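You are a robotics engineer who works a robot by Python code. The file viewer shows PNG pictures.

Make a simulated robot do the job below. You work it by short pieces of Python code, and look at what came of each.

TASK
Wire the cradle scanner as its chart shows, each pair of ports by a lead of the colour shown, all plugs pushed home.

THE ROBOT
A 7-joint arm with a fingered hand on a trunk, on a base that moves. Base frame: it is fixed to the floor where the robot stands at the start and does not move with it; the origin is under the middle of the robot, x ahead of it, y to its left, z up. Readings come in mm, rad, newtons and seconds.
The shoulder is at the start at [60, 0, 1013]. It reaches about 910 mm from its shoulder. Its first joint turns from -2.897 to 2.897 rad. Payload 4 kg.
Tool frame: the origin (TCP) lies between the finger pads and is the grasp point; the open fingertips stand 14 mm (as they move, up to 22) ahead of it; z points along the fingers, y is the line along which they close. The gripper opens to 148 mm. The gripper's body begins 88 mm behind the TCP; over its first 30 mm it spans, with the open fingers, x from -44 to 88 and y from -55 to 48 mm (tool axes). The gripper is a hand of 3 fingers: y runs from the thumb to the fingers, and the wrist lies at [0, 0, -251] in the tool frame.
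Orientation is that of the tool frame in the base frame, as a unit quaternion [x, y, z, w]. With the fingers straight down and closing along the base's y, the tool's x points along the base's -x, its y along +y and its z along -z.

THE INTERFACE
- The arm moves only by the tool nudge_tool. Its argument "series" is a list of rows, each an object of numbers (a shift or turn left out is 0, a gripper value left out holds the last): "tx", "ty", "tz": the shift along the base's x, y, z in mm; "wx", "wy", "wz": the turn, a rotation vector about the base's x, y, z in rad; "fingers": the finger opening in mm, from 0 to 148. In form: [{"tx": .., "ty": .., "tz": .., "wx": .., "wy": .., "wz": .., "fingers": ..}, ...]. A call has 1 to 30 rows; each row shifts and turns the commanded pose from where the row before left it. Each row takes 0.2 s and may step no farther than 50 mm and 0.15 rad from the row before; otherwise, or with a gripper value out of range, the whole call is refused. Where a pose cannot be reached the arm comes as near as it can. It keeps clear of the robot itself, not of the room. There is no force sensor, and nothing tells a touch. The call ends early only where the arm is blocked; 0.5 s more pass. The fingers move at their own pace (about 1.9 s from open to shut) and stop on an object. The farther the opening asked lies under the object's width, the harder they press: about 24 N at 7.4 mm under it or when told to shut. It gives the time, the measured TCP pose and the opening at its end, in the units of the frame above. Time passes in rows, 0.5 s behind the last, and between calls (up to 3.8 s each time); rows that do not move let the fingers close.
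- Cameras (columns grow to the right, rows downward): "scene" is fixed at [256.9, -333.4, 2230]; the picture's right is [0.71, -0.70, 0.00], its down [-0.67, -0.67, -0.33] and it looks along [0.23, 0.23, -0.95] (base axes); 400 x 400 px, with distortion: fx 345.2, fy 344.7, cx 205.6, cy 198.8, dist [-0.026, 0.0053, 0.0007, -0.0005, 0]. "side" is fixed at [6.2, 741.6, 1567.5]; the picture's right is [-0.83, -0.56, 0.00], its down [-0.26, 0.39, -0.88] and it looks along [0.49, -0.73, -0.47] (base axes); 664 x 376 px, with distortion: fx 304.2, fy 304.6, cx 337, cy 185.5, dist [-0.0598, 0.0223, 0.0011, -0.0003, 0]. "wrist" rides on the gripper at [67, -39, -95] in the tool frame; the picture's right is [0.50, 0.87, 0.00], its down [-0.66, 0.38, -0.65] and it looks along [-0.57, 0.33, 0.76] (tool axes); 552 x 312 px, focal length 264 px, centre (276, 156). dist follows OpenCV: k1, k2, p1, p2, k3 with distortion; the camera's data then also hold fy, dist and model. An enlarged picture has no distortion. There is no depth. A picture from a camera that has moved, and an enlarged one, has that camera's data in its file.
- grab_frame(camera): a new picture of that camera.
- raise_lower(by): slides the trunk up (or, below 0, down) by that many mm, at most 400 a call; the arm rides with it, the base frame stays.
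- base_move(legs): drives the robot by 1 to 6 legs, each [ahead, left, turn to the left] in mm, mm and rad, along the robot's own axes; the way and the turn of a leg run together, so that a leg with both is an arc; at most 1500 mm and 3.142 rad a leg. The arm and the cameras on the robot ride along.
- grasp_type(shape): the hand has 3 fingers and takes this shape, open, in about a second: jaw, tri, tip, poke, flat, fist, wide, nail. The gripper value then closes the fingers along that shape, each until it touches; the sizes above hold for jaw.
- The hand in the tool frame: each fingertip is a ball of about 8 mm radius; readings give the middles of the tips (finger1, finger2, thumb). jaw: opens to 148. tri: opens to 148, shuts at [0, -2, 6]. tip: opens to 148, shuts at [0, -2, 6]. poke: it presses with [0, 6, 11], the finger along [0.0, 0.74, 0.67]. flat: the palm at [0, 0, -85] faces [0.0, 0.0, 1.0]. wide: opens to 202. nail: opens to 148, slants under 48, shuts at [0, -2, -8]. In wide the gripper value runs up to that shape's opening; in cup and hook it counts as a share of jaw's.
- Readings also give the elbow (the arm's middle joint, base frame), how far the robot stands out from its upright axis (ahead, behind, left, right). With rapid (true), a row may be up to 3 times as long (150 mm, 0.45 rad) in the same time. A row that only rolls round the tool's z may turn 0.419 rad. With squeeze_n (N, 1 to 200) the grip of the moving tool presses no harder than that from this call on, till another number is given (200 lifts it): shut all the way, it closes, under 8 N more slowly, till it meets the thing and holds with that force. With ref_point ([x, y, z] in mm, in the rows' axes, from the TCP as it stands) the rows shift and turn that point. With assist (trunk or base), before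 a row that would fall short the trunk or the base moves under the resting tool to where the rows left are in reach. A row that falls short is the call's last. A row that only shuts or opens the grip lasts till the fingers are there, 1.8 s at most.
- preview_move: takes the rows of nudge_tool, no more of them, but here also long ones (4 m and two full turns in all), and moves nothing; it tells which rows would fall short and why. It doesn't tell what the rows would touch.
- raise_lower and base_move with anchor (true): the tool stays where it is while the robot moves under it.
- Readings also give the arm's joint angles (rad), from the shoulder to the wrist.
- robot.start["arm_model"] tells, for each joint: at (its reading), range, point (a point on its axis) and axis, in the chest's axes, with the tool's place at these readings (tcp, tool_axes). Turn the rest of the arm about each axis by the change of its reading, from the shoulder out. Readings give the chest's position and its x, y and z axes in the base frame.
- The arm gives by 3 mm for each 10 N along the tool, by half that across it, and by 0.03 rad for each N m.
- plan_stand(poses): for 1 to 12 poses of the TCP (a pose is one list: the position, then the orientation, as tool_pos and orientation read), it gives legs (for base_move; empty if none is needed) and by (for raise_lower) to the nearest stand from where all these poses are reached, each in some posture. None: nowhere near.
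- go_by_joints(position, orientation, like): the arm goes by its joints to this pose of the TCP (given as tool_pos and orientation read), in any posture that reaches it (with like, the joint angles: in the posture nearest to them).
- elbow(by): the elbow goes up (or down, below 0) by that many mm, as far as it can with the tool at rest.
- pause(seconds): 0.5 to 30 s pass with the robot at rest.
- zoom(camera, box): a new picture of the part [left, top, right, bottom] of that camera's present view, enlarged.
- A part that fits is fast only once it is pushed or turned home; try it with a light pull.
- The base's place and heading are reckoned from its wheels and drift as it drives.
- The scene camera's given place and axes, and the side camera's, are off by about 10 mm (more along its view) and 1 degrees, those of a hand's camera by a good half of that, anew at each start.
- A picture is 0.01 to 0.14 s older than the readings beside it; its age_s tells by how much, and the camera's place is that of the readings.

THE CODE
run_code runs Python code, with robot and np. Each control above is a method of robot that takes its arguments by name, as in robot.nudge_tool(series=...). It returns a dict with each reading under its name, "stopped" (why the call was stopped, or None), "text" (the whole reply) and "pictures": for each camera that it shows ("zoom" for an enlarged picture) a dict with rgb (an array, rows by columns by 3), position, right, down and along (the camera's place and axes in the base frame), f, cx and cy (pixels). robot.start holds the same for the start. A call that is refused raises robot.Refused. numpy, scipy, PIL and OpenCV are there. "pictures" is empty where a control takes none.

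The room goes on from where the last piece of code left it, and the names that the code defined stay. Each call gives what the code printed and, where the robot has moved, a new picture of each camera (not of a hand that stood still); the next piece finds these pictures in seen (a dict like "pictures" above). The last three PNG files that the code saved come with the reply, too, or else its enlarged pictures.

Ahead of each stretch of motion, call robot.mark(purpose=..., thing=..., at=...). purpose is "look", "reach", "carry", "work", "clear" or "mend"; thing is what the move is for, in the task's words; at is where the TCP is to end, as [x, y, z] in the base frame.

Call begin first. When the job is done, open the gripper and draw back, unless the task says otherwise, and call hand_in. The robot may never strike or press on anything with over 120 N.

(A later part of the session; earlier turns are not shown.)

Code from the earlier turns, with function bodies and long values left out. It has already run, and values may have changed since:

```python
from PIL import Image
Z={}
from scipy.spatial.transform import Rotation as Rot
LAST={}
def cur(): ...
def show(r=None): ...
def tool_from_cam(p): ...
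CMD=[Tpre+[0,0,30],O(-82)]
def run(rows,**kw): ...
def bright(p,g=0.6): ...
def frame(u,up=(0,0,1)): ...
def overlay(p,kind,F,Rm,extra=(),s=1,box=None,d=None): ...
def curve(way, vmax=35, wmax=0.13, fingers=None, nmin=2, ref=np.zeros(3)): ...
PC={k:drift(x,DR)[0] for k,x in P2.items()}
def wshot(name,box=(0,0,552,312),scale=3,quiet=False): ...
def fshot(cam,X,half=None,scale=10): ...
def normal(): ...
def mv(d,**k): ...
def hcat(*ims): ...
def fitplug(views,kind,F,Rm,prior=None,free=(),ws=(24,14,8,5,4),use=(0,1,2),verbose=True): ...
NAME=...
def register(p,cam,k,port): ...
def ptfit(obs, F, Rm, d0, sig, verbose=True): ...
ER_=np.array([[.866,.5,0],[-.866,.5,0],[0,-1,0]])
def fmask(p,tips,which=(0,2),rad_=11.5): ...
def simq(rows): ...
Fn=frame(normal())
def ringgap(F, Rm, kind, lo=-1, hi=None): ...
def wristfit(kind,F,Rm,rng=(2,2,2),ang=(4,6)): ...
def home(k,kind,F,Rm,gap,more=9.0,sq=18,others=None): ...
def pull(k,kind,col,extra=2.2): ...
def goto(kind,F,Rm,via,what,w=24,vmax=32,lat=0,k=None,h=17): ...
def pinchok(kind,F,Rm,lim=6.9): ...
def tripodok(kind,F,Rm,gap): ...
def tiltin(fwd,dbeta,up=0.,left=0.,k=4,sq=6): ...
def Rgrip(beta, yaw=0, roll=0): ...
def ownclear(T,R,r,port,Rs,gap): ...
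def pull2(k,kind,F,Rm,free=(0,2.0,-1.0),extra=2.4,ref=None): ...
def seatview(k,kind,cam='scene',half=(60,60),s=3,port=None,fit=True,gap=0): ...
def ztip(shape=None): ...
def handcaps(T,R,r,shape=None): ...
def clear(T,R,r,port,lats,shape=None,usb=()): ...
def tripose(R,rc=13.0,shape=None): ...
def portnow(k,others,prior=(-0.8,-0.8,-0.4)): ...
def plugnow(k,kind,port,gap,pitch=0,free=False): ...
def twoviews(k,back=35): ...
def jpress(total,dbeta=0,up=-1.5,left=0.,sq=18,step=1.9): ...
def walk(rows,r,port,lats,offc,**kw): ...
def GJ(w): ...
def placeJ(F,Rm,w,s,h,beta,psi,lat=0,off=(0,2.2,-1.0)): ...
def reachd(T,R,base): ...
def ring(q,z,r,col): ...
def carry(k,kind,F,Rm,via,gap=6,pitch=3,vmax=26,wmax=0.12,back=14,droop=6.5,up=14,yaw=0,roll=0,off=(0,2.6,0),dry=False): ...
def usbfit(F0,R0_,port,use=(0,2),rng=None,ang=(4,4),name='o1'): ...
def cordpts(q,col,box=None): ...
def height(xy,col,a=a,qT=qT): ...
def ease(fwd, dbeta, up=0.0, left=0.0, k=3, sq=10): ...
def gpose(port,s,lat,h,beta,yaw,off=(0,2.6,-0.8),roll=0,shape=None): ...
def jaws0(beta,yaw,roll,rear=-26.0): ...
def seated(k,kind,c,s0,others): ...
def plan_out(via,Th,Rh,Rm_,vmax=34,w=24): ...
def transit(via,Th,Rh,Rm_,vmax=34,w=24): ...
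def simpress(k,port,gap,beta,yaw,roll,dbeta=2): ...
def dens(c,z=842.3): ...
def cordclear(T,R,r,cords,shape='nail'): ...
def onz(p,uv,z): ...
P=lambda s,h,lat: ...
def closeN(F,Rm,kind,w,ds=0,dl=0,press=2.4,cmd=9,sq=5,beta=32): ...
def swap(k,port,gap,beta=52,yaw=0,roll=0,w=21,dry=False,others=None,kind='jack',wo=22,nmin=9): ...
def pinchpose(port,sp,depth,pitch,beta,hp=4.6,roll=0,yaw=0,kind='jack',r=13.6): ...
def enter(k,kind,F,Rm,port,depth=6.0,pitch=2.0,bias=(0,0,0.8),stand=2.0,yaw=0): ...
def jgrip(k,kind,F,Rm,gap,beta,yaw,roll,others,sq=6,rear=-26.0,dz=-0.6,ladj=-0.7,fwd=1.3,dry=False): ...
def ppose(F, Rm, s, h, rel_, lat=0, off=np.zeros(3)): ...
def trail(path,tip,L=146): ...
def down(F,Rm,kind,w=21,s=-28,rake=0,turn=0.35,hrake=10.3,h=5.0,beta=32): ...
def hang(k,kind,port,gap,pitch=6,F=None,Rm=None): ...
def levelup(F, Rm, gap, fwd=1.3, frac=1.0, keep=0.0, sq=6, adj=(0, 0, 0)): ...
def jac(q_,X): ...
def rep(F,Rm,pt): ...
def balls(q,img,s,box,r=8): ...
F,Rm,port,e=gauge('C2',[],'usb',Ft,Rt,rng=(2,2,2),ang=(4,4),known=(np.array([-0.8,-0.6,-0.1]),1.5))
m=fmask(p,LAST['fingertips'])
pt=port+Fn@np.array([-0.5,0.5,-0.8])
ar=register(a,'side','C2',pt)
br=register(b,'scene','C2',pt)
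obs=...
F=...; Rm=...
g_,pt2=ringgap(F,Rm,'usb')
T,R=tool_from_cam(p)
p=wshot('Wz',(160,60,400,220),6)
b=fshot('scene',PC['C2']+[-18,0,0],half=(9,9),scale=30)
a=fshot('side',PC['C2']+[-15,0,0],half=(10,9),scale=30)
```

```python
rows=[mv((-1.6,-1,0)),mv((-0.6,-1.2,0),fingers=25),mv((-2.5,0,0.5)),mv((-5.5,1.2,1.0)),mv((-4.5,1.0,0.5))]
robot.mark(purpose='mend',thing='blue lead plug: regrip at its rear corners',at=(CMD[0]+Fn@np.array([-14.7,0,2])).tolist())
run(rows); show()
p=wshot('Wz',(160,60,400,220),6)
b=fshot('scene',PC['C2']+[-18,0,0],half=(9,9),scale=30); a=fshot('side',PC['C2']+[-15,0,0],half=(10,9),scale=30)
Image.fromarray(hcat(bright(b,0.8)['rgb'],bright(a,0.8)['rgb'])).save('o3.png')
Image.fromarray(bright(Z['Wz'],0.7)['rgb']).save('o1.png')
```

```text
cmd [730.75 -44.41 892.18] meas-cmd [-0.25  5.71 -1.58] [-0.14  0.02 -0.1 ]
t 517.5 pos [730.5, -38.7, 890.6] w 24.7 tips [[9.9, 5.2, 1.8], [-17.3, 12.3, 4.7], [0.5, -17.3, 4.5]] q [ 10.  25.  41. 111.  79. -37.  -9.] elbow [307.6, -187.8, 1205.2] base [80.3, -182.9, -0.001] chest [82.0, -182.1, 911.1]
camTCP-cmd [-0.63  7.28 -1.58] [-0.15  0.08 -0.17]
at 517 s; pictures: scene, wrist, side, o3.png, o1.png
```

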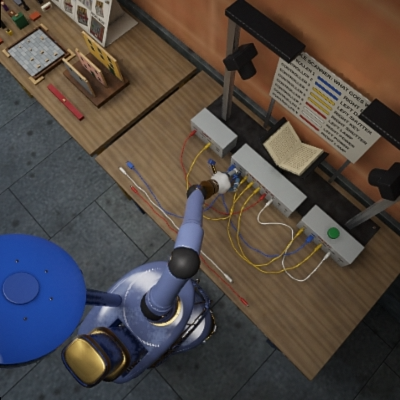

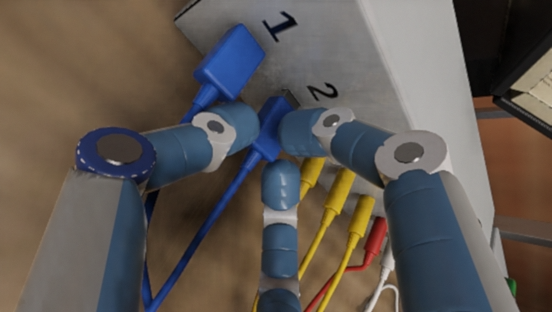

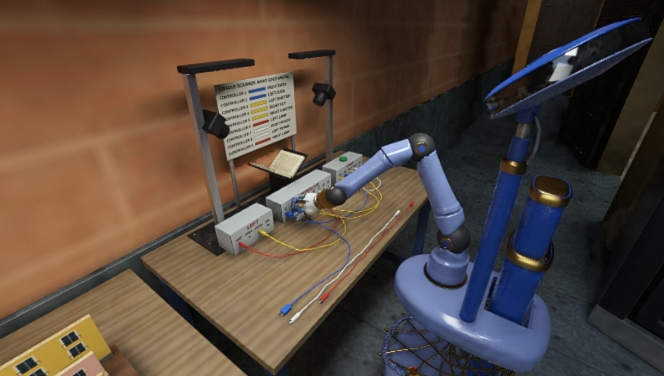

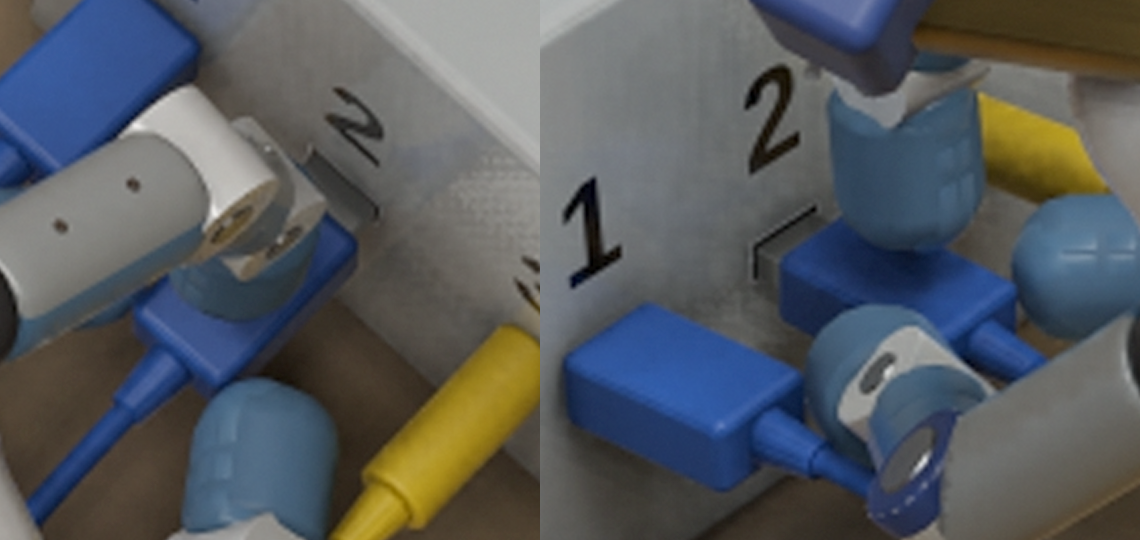

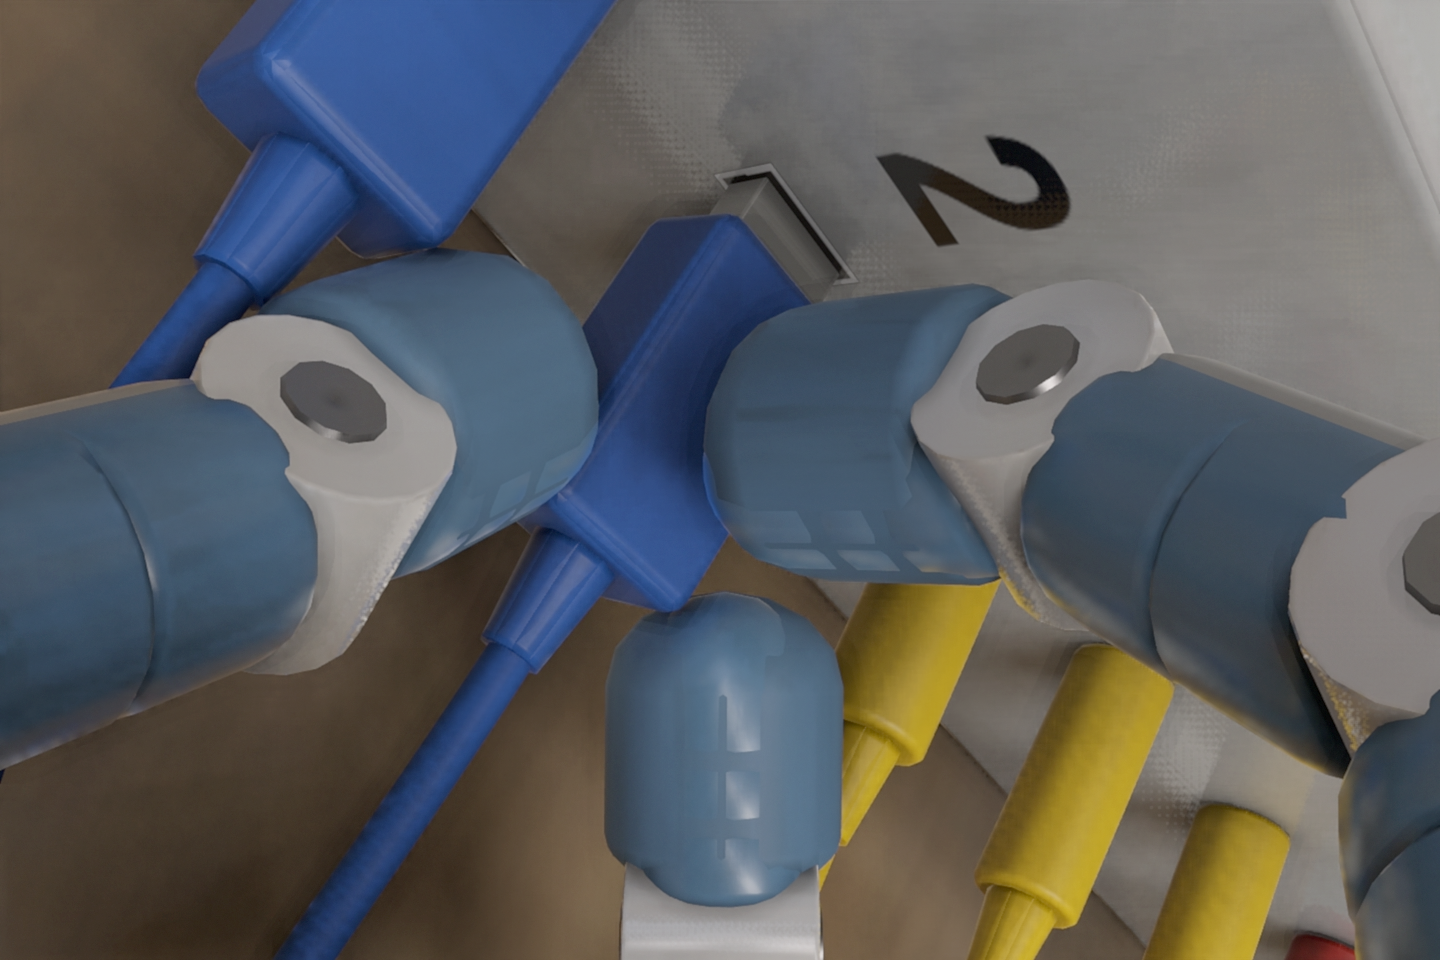

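```python
pt=PC['C2']+np.array([-0.5,1.2,-0.3])
F,Rm=plugnow('C2','usb',pt,5.5,pitch=3)
F2,R2,pt,gap=hang('C2','usb',pt,5.5,F=F,Rm=Rm)
print('roll',np.degrees(R2[:,1]@Fn[:,2]))
T,R=tool_from_cam(Z['Wz'])
for d,r_ in (((0,0,0),19),((0,0,-4),19),((0,0,-4),16),((6,0,-3),16)):
    print(d,r_,clear(T+Fn@np.array(d,float),R,r_,pt,[36,-36],'jaw',usb=(36,)))
```

```text
fit n 83 med 0.49 in 0.75 {}
face [-6.88  0.52 -0.68] yaw,pitch [-1.26  2.01]
[[-18.97  -1.32  20.15]
 [-30.15 -19.79   1.9 ]
 [-27.29  14.6    3.44]]
camTCP-cmd [-0.63  7.28 -1.58] [-0.15  0.08 -0.17]
rim: score 0.48 gap 5.7 offset 0.0 0.4
ring 5.699999999999998 [-1.68  1.62 -0.38]
fit n 137 med 0.46 in 0.83 {}
face [-5.66  0.02 -0.8 ] yaw,pitch [-1.42  1.68] grip pt [-29.64   0.62  -1.5 ]
[[-19.12  -1.28  20.24]
 [-30.14 -19.77   1.92]
 [-27.39  14.62   3.48]]
roll 0.09980533444078962
(0, 0, 0) 19 {36: (-1.3, -4.8), -36: (3.2, -2.4), 'table': 30.4, 'panel': 9.3}
(0, 0, -4) 19 {36: (-1.7, -7.5), -36: (3.4, -4.9), 'table': 26.4, 'panel': 9.3}
(0, 0, -4) 16 {36: (0.0, -5.3), -36: (4.8, -2.7), 'table': 27.7, 'panel': 11.0}
(6, 0, -3) 16 {36: (-3.5, -5.0), -36: (1.8, -2.6), 'table': 28.7, 'panel': 5.0}
at 517 s; pictures: o1.png, o2.png
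```

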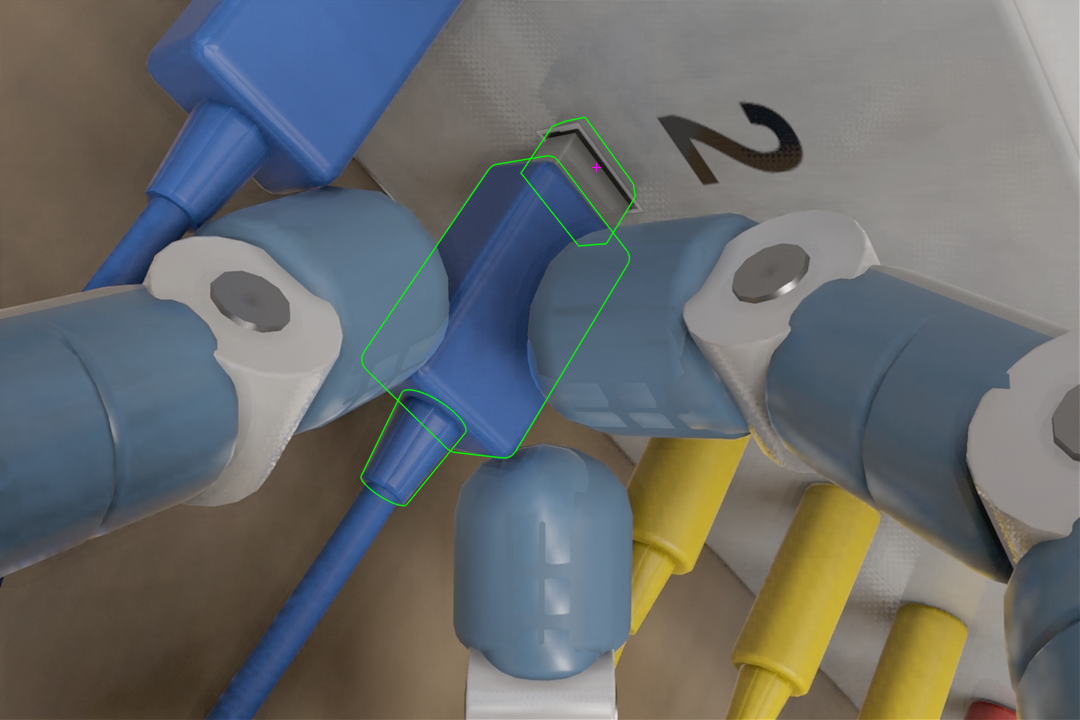

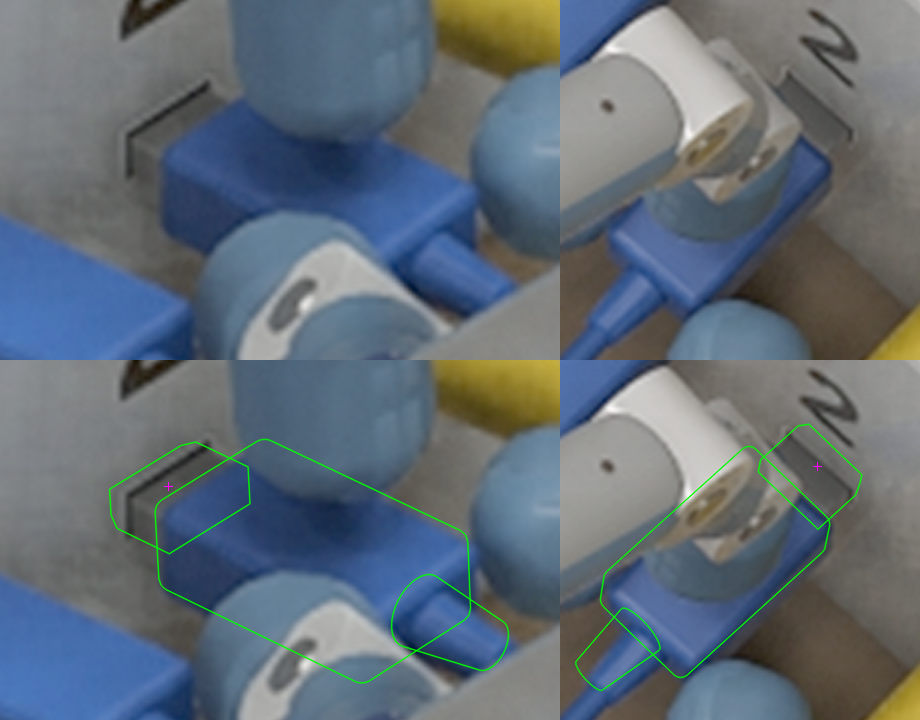

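```python
T,R=tool_from_cam(Z['Wz']); off=T-CMD[0]
print('nominal tips',((T+(ER_*(25/2+7.7)+[0,0,6.])@R.T)-F2)@frame(R2[:,0]))
Rg=Rgrip(51,0.5,0); A=frame(R2[:,0]); G=F2+A@np.array([-30.6,0.2,1.2])
Tg=G-Rg@GJ(18)-off
print(Tg-CMD[0], np.degrees(Rot.from_matrix(Rg@CMD[1].T).as_rotvec()))
for d,r_ in (((0,0,0),19),((0,0,0),16),((5.7,0,1),16)):
    print(d,r_,clear(Tg+off+Fn@np.array(d,float),Rg,r_,pt,[36,-36],'jaw',usb=(36,)))
print('open tips',((Tg+off+(ER_*(25/2+7.7)+[0,0,6.])@Rg.T)-F2)@A)
rows=curve([(Tg,Rg)],vmax=3,wmax=0.04); print(len(rows),simq(rows)[[0,-1]].round(0))
```

```text
nominal tips [[-10.43  -2.5   24.95]
 [-29.71 -17.94   0.18]
 [-27.13  16.94   1.14]]
[-2.4   1.22 -0.97] [-1.57  4.2   5.  ]
(0, 0, 0) 19 {36: (1.6, -4.3), -36: (3.6, -2.5), 'table': 30.2, 'panel': 10.8}
(0, 0, 0) 16 {36: (3.4, -1.7), -36: (5.4, 0.2), 'table': 31.3, 'panel': 12.6}
(5.7, 0, 1) 16 {36: (0.6, -1.4), -36: (2.9, 0.5), 'table': 32.3, 'panel': 6.9}
open tips [[-11.99   0.49  22.85]
 [-31.46 -17.31  -0.14]
 [-32.02  17.67  -0.12]]
4 [[ 12.  24.  41. 111.  80. -34. -11.]
 [ 14.  23.  42. 110.  89. -30. -24.]]
at 517 s; pictures: none, as the robot has not moved
```

```python
Tg2=Tg+[0,0,-1.8]
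robot.mark(purpose='work',thing='blue lead plug: press it home in '+NAME['C2'],at=(Tg2+normal()*9).tolist())
run(curve([(Tg2,Rg)],vmax=3,wmax=0.05)+[dict(fingers=10),mv((1.0,0,0.3)),mv((1.2,0,0.3))],squeeze_n=9); show()
wshot('Wz',(160,60,400,220),6)
F,Rm=plugnow('C2','usb',pt,5.5,pitch=2)
b=fshot('scene',PC['C2']+[-18,0,0],half=(9,9),scale=30); a=fshot('side',PC['C2']+[-15,0,0],half=(10,9),scale=30)
Image.fromarray(hcat(bright(b,0.8)['rgb'],bright(a,0.8)['rgb'])).save('o3.png')
```

```text
cmd [730.55 -43.23 890.01] meas-cmd [-3.45  6.03 -0.01] [ 0.11 -0.03  0.22]
t 520.1 pos [727.1, -37.2, 890.0] w 12.6 tips [[5.4, 3.0, 2.0], [-15.2, 10.7, 7.7], [-0.3, -13.6, 5.3]] q [ 13.  24.  42. 110.  88. -31. -23.] elbow [299.1, -192.3, 1207.5] base [80.2, -182.9, -0.001] chest [80.3, -182.8, 911.7]
camTCP-cmd [-2.81  6.24 -0.24] [ 0.03  0.1  -0.  ]
fit n 67 med 0.2 in 0.76 {}
face [-3.41 -1.3  -0.81] yaw,pitch [-2.69 -3.  ]
[[-27.52  -0.01  12.83]
 [-30.5  -17.12  -1.8 ]
 [-33.09  11.3    0.17]]
at 520 s; pictures: scene, wrist, side, o1.png, o3.png
```

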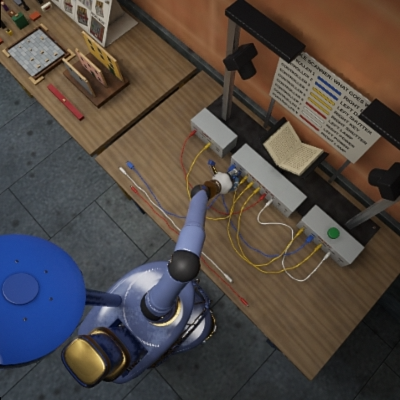

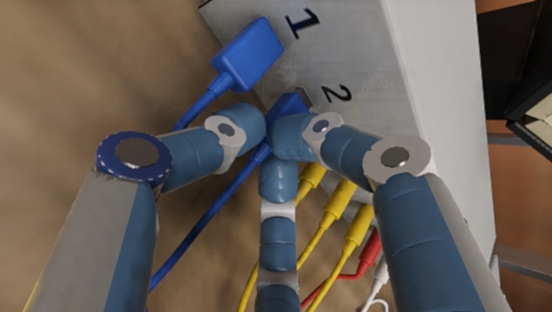

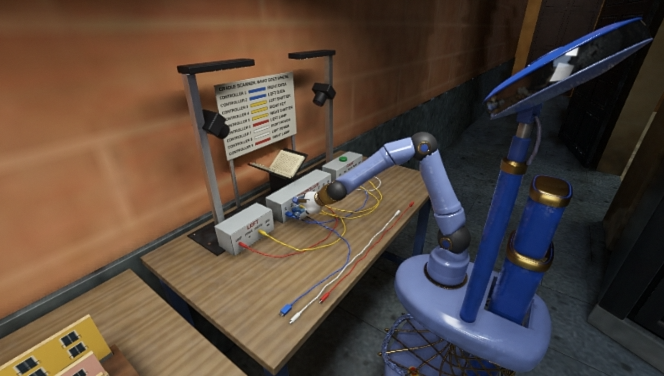

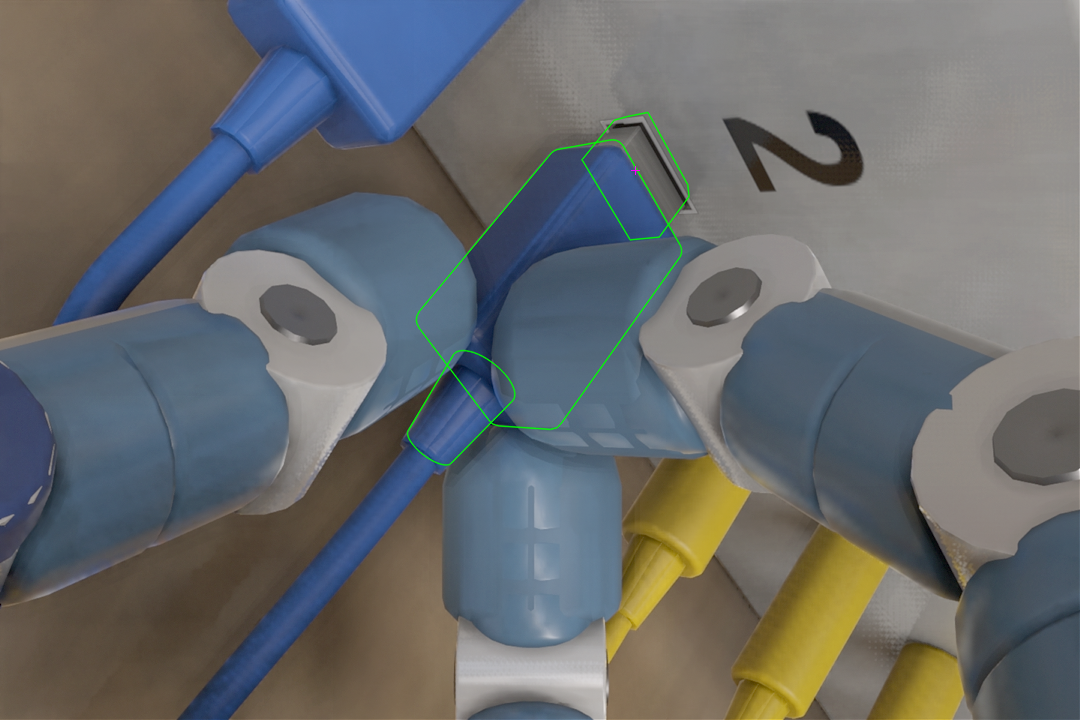

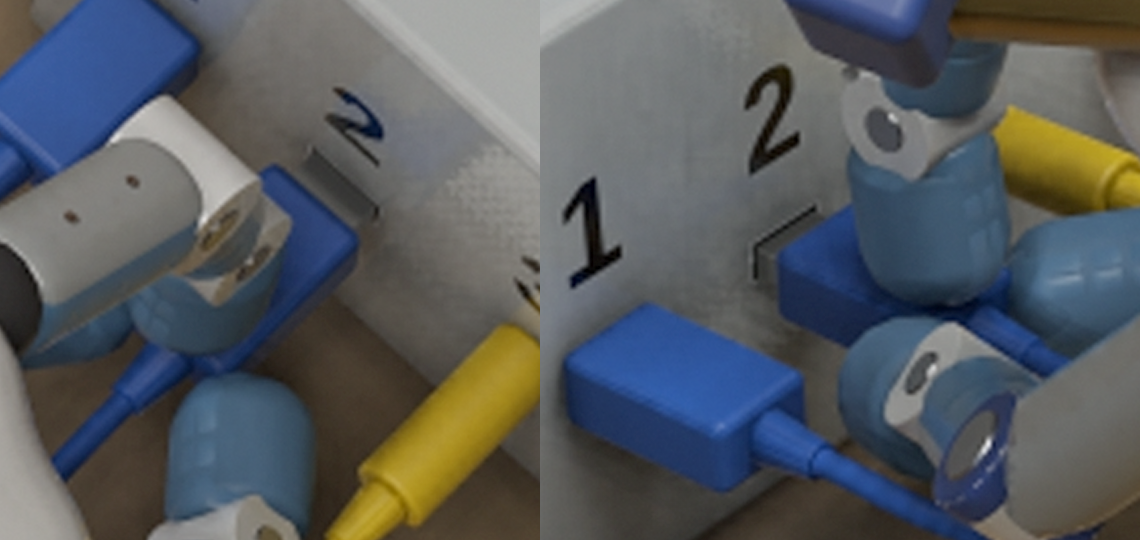

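```python
jpress(9.5,up=-1.0,sq=17,step=2.0)
wshot('Wz',(160,60,400,220),6)
F,Rm=plugnow('C2','usb',pt,0.5,pitch=0)
b=fshot('scene',PC['C2']+[-18,0,0],half=(9,9),scale=30); a=fshot('side',PC['C2']+[-15,0,0],half=(10,9),scale=30)
Image.fromarray(hcat(bright(b,0.8)['rgb'],bright(a,0.8)['rgb'])).save('o3.png')
```

```text
cmd [740.04 -43.38 889.01] meas-cmd [-6.54  5.28  0.19] [-0.05 -0.1   0.03]
t 521.4 pos [733.5, -38.1, 889.2] w 13.3 tips [[3.5, 3.0, 0.9], [-15.4, 9.4, 6.3], [-0.1, -14.6, 5.7]] q [ 13.  25.  42. 108.  89. -31. -24.] elbow [306.7, -194.2, 1207.2] base [80.2, -182.9, -0.001] chest [79.8, -182.8, 911.7]
camTCP-cmd [-7.26  7.14  0.85] [-0.01  0.04  0.12]
fit n 72 med 0.44 in 0.78 {}
face [-0.14 -0.89 -0.02] yaw,pitch [-2.36  2.3 ]
[[-26.38  -0.36  14.05]
 [-30.5  -15.49   0.58]
 [-31.11  12.94   1.95]]
at 521 s; pictures: scene, wrist, side, o1.png, o3.png
```

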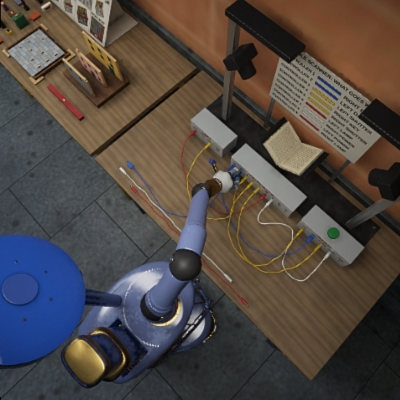

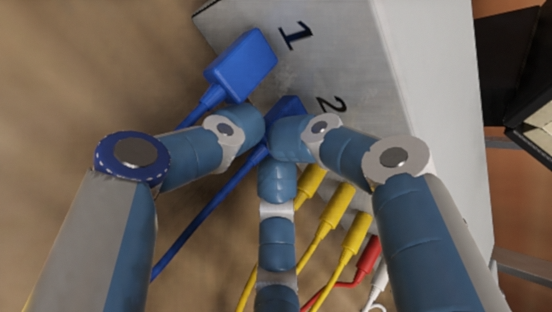

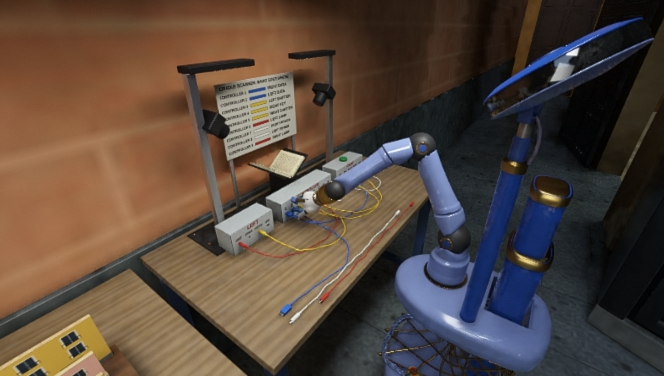

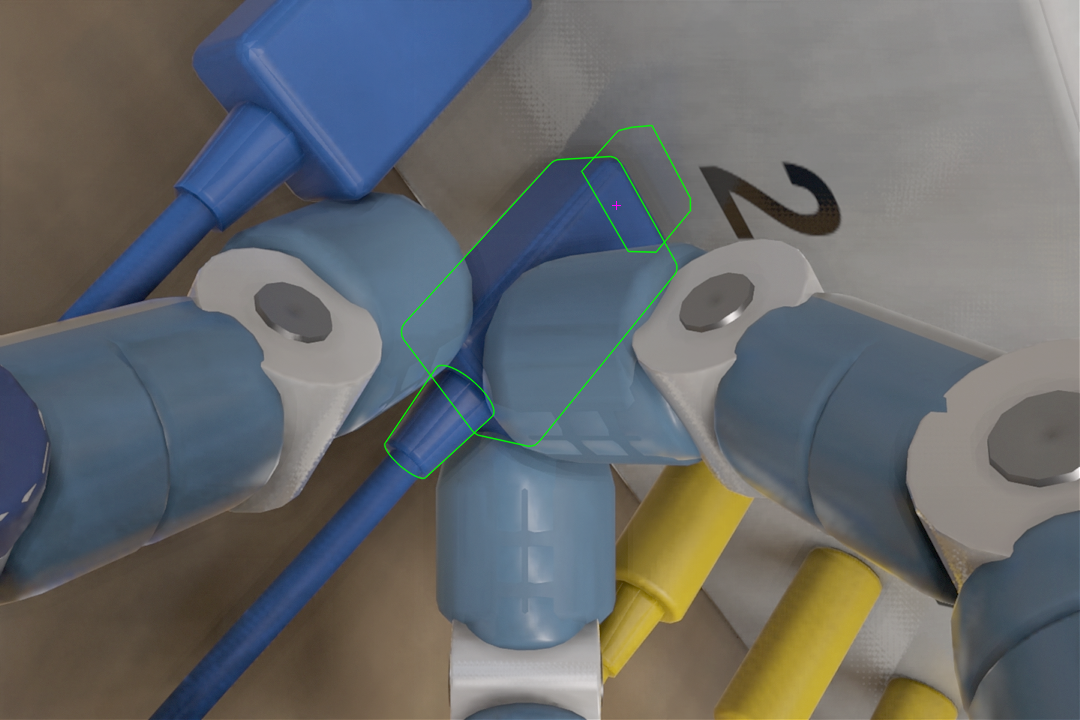

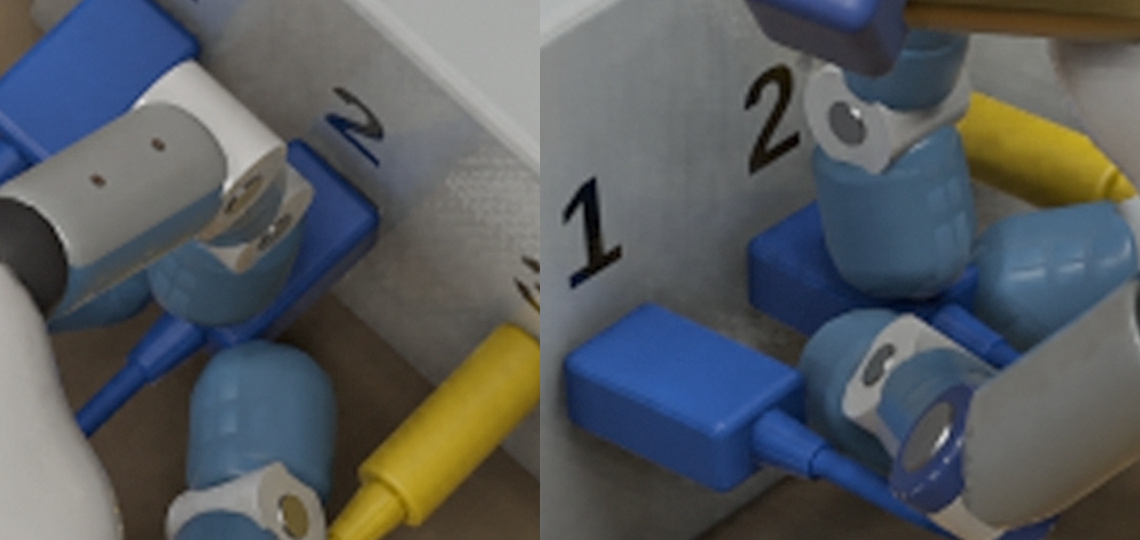

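```python
F1,R1=pull2('C2','usb',F,Rm,free=(-0.6,6.1,-0.3),extra=3.0)
Image.fromarray(hcat(seatview('C2','usb','side',half=(60,45),s=3.5),seatview('C2','usb','scene',half=(53,53),s=3))).save('o3.png')
```

```text
cmd [730.64 -43.23 889.83] meas-cmd [-2.04  4.73 -2.23] [ 0.1  -0.08 -0.03]
t 522.5 pos [728.6, -38.5, 887.6] w 12.1 tips [[6.4, 4.3, 3.0], [-11.9, 7.2, 4.7], [-0.2, -10.4, 4.0]] q [ 13.  24.  41. 110.  87. -30. -23.] elbow [303.9, -197.0, 1207.9] base [80.3, -182.9, -0.001] chest [80.6, -182.8, 911.7]
camTCP-cmd [-2.41  4.16 -1.34] [-0.07 -0.02  0.09]
fit n 60 med 0.45 in 0.93 {}
C2 side face [-0.61  0.42 -0.47] yaw,pitch [-4.46 -0.06]
fit n 65 med 0.37 in 0.97 {}
C2 scene face [-0.8  -0.04 -0.01] yaw,pitch [-3.69 -0.08]
at 522 s; pictures: scene, wrist, side, o2.png, o3.png
```

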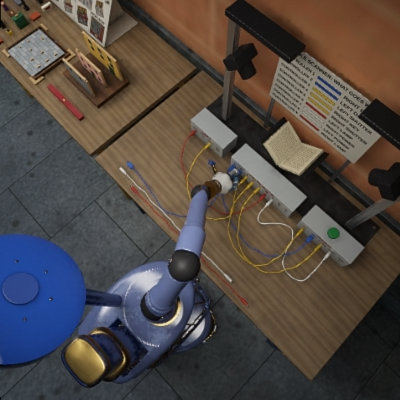

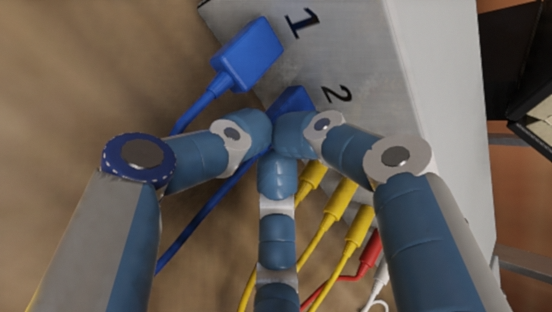

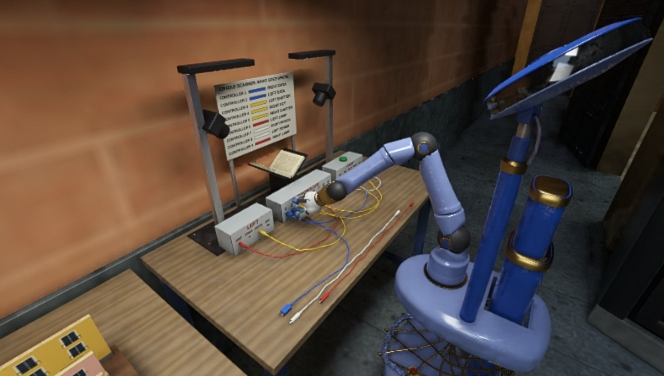

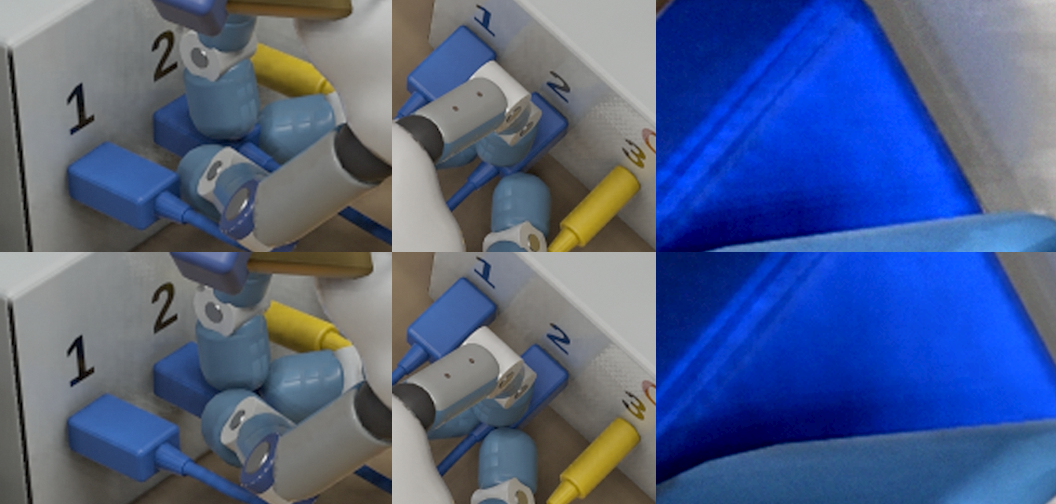

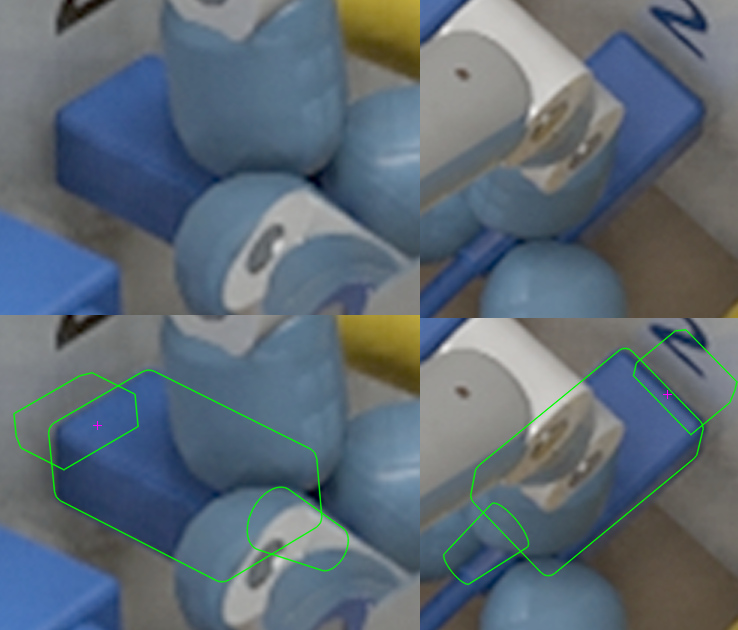

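```python
T,R=tool_from_cam(Z['Wz']); off=(T+cur()[0])/2-CMD[0]
robot.mark(purpose='work',thing='light pull on the blue lead plug in '+NAME['C2'],at=(CMD[0]+Fn@np.array([6,-1.5,0.5])).tolist())
run([mv((0,-1.0,0.3),fingers=23),mv((1.0,-0.7,0.4))]); show()
wshot('Wz',(160,60,400,220),6)
F,Rm=plugnow('C2','usb',PC['C2']+np.array([-1.5,0,-0.3]),0.2,pitch=0)
Image.fromarray(hcat(seatview('C2','usb','side',half=(60,45),s=3.5),seatview('C2','usb','scene',half=(53,53),s=3),seatview('C1','usb','scene',half=(53,53),s=3))).save('o3.png')
_=seatview('C1','usb','side')
```

```text
cmd [731.61 -44.95 890.53] meas-cmd [-1.61  6.75 -0.83] [ 0.08 -0.17  0.09]
t 524.0 pos [730.0, -38.2, 889.7] w 23.1 tips [[16.5, 10.2, 6.7], [-16.9, 10.5, 6.1], [-0.7, -19.9, 5.6]] q [ 13.  24.  41. 109.  88. -30. -23.] elbow [302.0, -198.3, 1212.4] base [80.3, -182.9, -0.001] chest [80.6, -181.4, 911.8]
camTCP-cmd [-2.25  5.58 -0.53] [ 0.04 -0.08  0.12]
fit n 110 med 0.43 in 0.82 {}
face [-1.93  0.35  1.3 ] yaw,pitch [-3.44 -1.19]
[[-15.12  -2.78  19.33]
 [-32.27 -20.69  -3.05]
 [-35.23  13.63  -3.68]]
fit n 63 med 0.26 in 0.97 {}
C2 side face [-1.09  0.39 -0.41] yaw,pitch [-2.92  0.74]
fit n 50 med 0.55 in 1.0 {}
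C2 scene face [-0.52  0.26  0.05] yaw,pitch [-0.7  -0.06]
fit n 48 med 0.04 in 1.0 {}
C1 scene face [-0.06  0.14  0.04] yaw,pitch [1.11 0.05]
fit n 68 med 0.04 in 1.0 {}
C1 side face [-0.64 -0.01  0.04] yaw,pitch [-1.05  0.3 ]
at 524 s; pictures: scene, wrist, side, o1.png, o3.png
```

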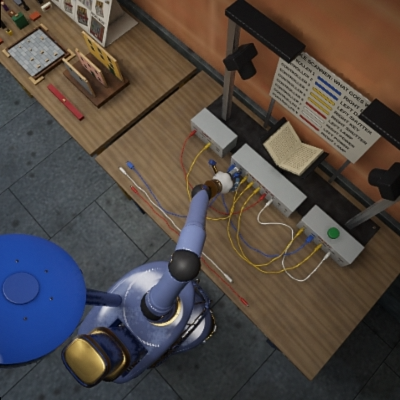

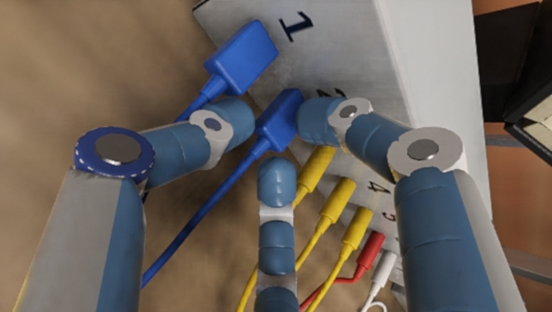

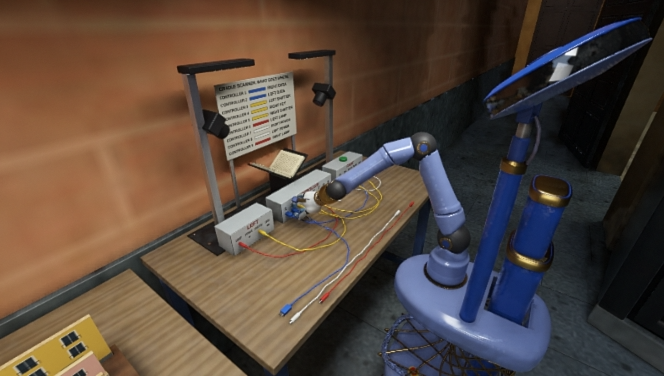

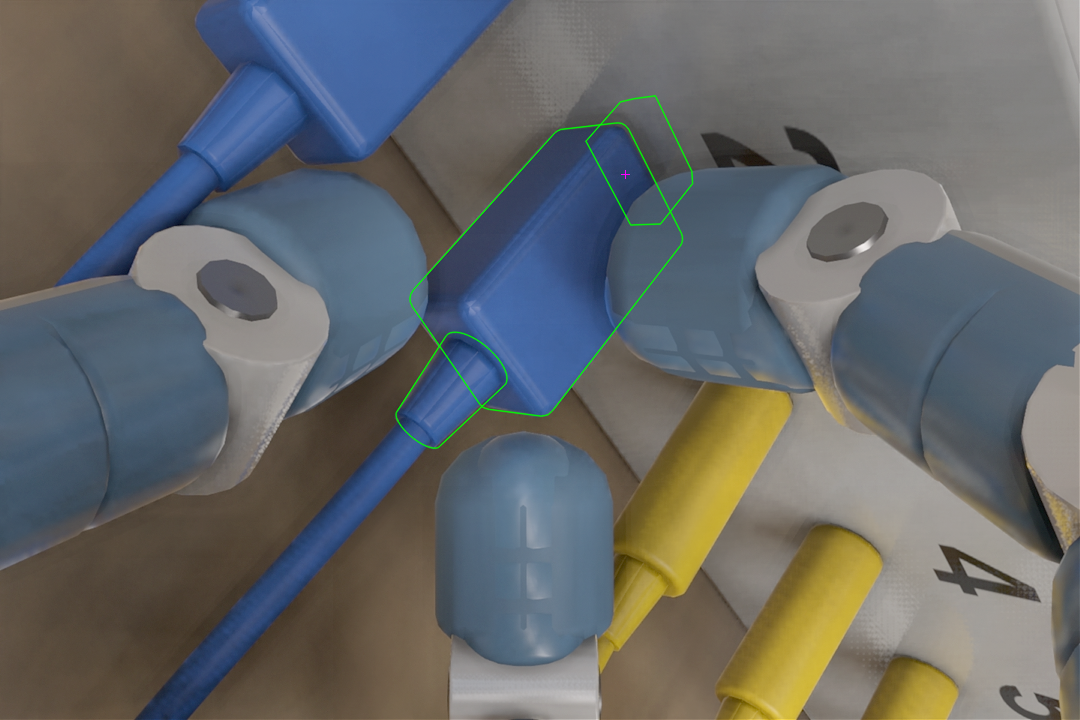

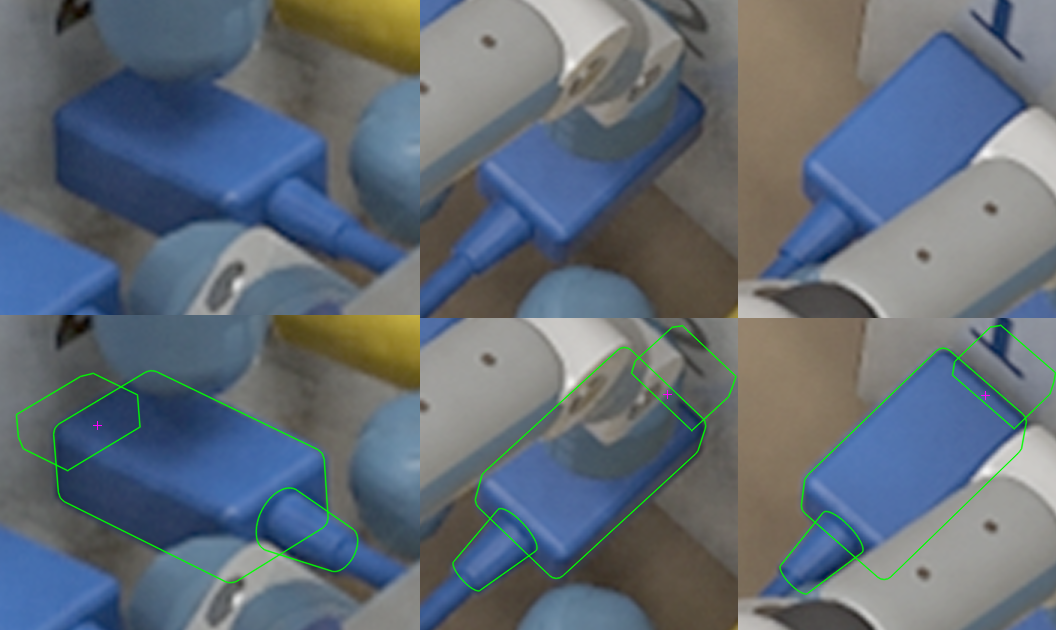

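```python
run([mv((2.5,0,0.8)),mv((2.8,0,0.7)),dict(fingers=11),mv((2.2,0,-0.3)),mv((2.2,0,-0.3))],squeeze_n=14); show()
wshot('Wz',(160,60,400,220),6)
F,Rm=plugnow('C2','usb',PC['C2']+np.array([-1.5,0,-0.3]),0.2,pitch=0)
Image.fromarray(hcat(seatview('C2','usb','side',half=(60,45),s=3.5),seatview('C2','usb','scene',half=(53,53),s=3),seatview('C1','usb','scene',half=(53,53),s=3))).save('o3.png')
```

```text
cmd [741.31 -45.11 891.43] meas-cmd [-5.61  6.31  0.17] [ 0.02 -0.01  0.15]
t 526.0 pos [735.7, -38.8, 891.6] w 15.3 tips [[2.8, 2.2, 0.6], [-15.2, 9.2, 6.2], [-0.4, -14.4, 4.8]] q [ 13.  25.  41. 108.  89. -31. -25.] elbow [309.4, -195.9, 1206.8] base [80.1, -182.9, -0.001] chest [80.3, -181.0, 910.5]
camTCP-cmd [-6.08  6.71  0.87] [-0.   -0.01 -0.07]
fit n 70 med 0.37 in 0.84 {}
face [ 1.08 -0.27 -1.03] yaw,pitch [ 2.18 -0.79]
[[-26.93   0.99  15.39]
 [-30.72 -13.9    2.42]
 [-29.86  13.92   4.1 ]]
fit n 25 med 0.13 in 0.96 {}
C2 side face [-0.34  0.16 -0.18] yaw,pitch [ 1.92 -0.65]
fit n 40 med 0.48 in 1.0 {}
C2 scene face [0.59 0.82 0.18] yaw,pitch [2.67 0.34]
fit n 38 med 0.06 in 1.0 {}
C1 scene face [0.04 0.12 0.03] yaw,pitch [ 0.94 -0.05]
at 526 s; pictures: scene, wrist, side, o1.png, o3.png
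```

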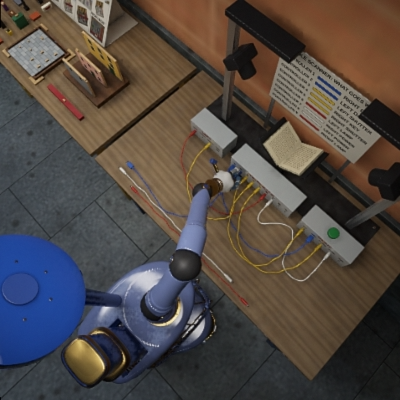

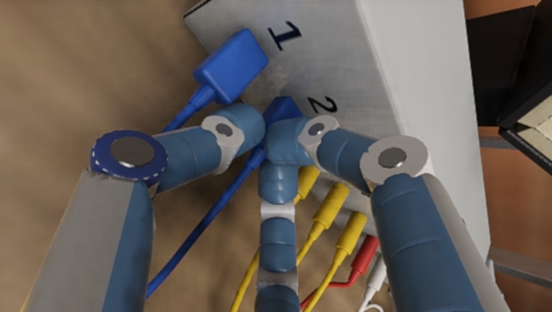

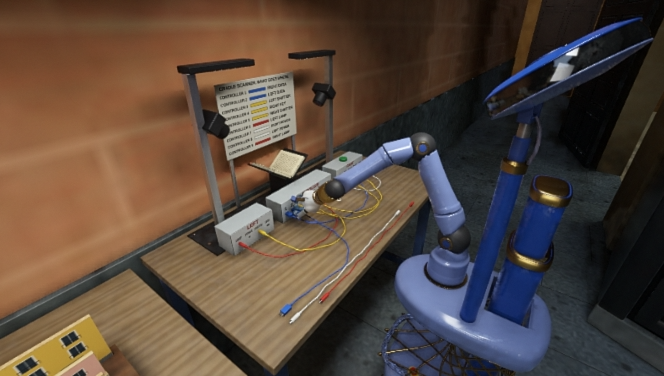

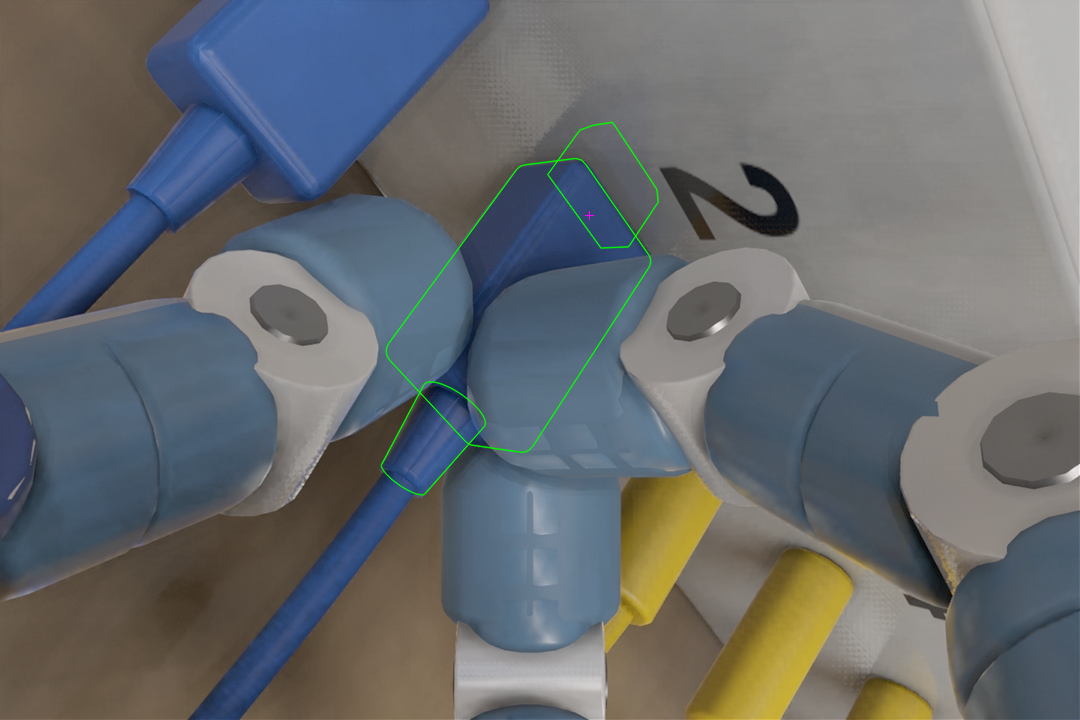

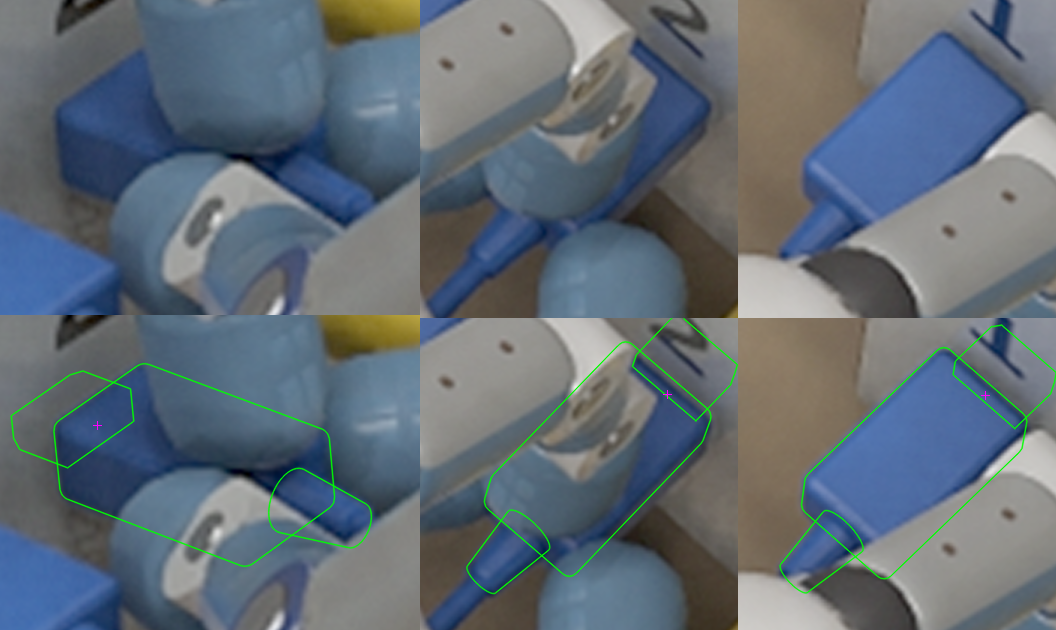

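```python
F1,R1=pull2('C2','usb',F,Rm,free=(-1.0,5.9,0.0),extra=2.8)
Image.fromarray(hcat(seatview('C2','usb','side',half=(60,45),s=3.5),seatview('C2','usb','scene',half=(53,53),s=3))).save('o3.png')
```

```text
cmd [733.57 -44.47 891.95] meas-cmd [ 1.43  4.77 -0.45] [-0.03 -0.05  0.  ]
t 526.9 pos [735.0, -39.7, 891.5] w 14.8 tips [[3.7, 2.1, 1.5], [-14.3, 10.1, 5.6], [-0.4, -14.4, 4.8]] q [ 13.  24.  41. 109.  89. -31. -24.] elbow [303.5, -195.8, 1207.0] base [80.4, -182.9, -0.001] chest [82.3, -181.7, 911.4]
camTCP-cmd [-0.14  4.99  0.29] [ 0.01 -0.08 -0.07]
fit n 27 med 0.08 in 1.0 {}
C2 side face [-0.3   0.14 -0.16] yaw,pitch [ 1.93 -0.06]
fit n 44 med 0.4 in 1.0 {}
C2 scene face [0.25 0.69 0.14] yaw,pitch [ 3.08 -0.24]
at 527 s; pictures: scene, wrist, side, o2.png, o3.png
```

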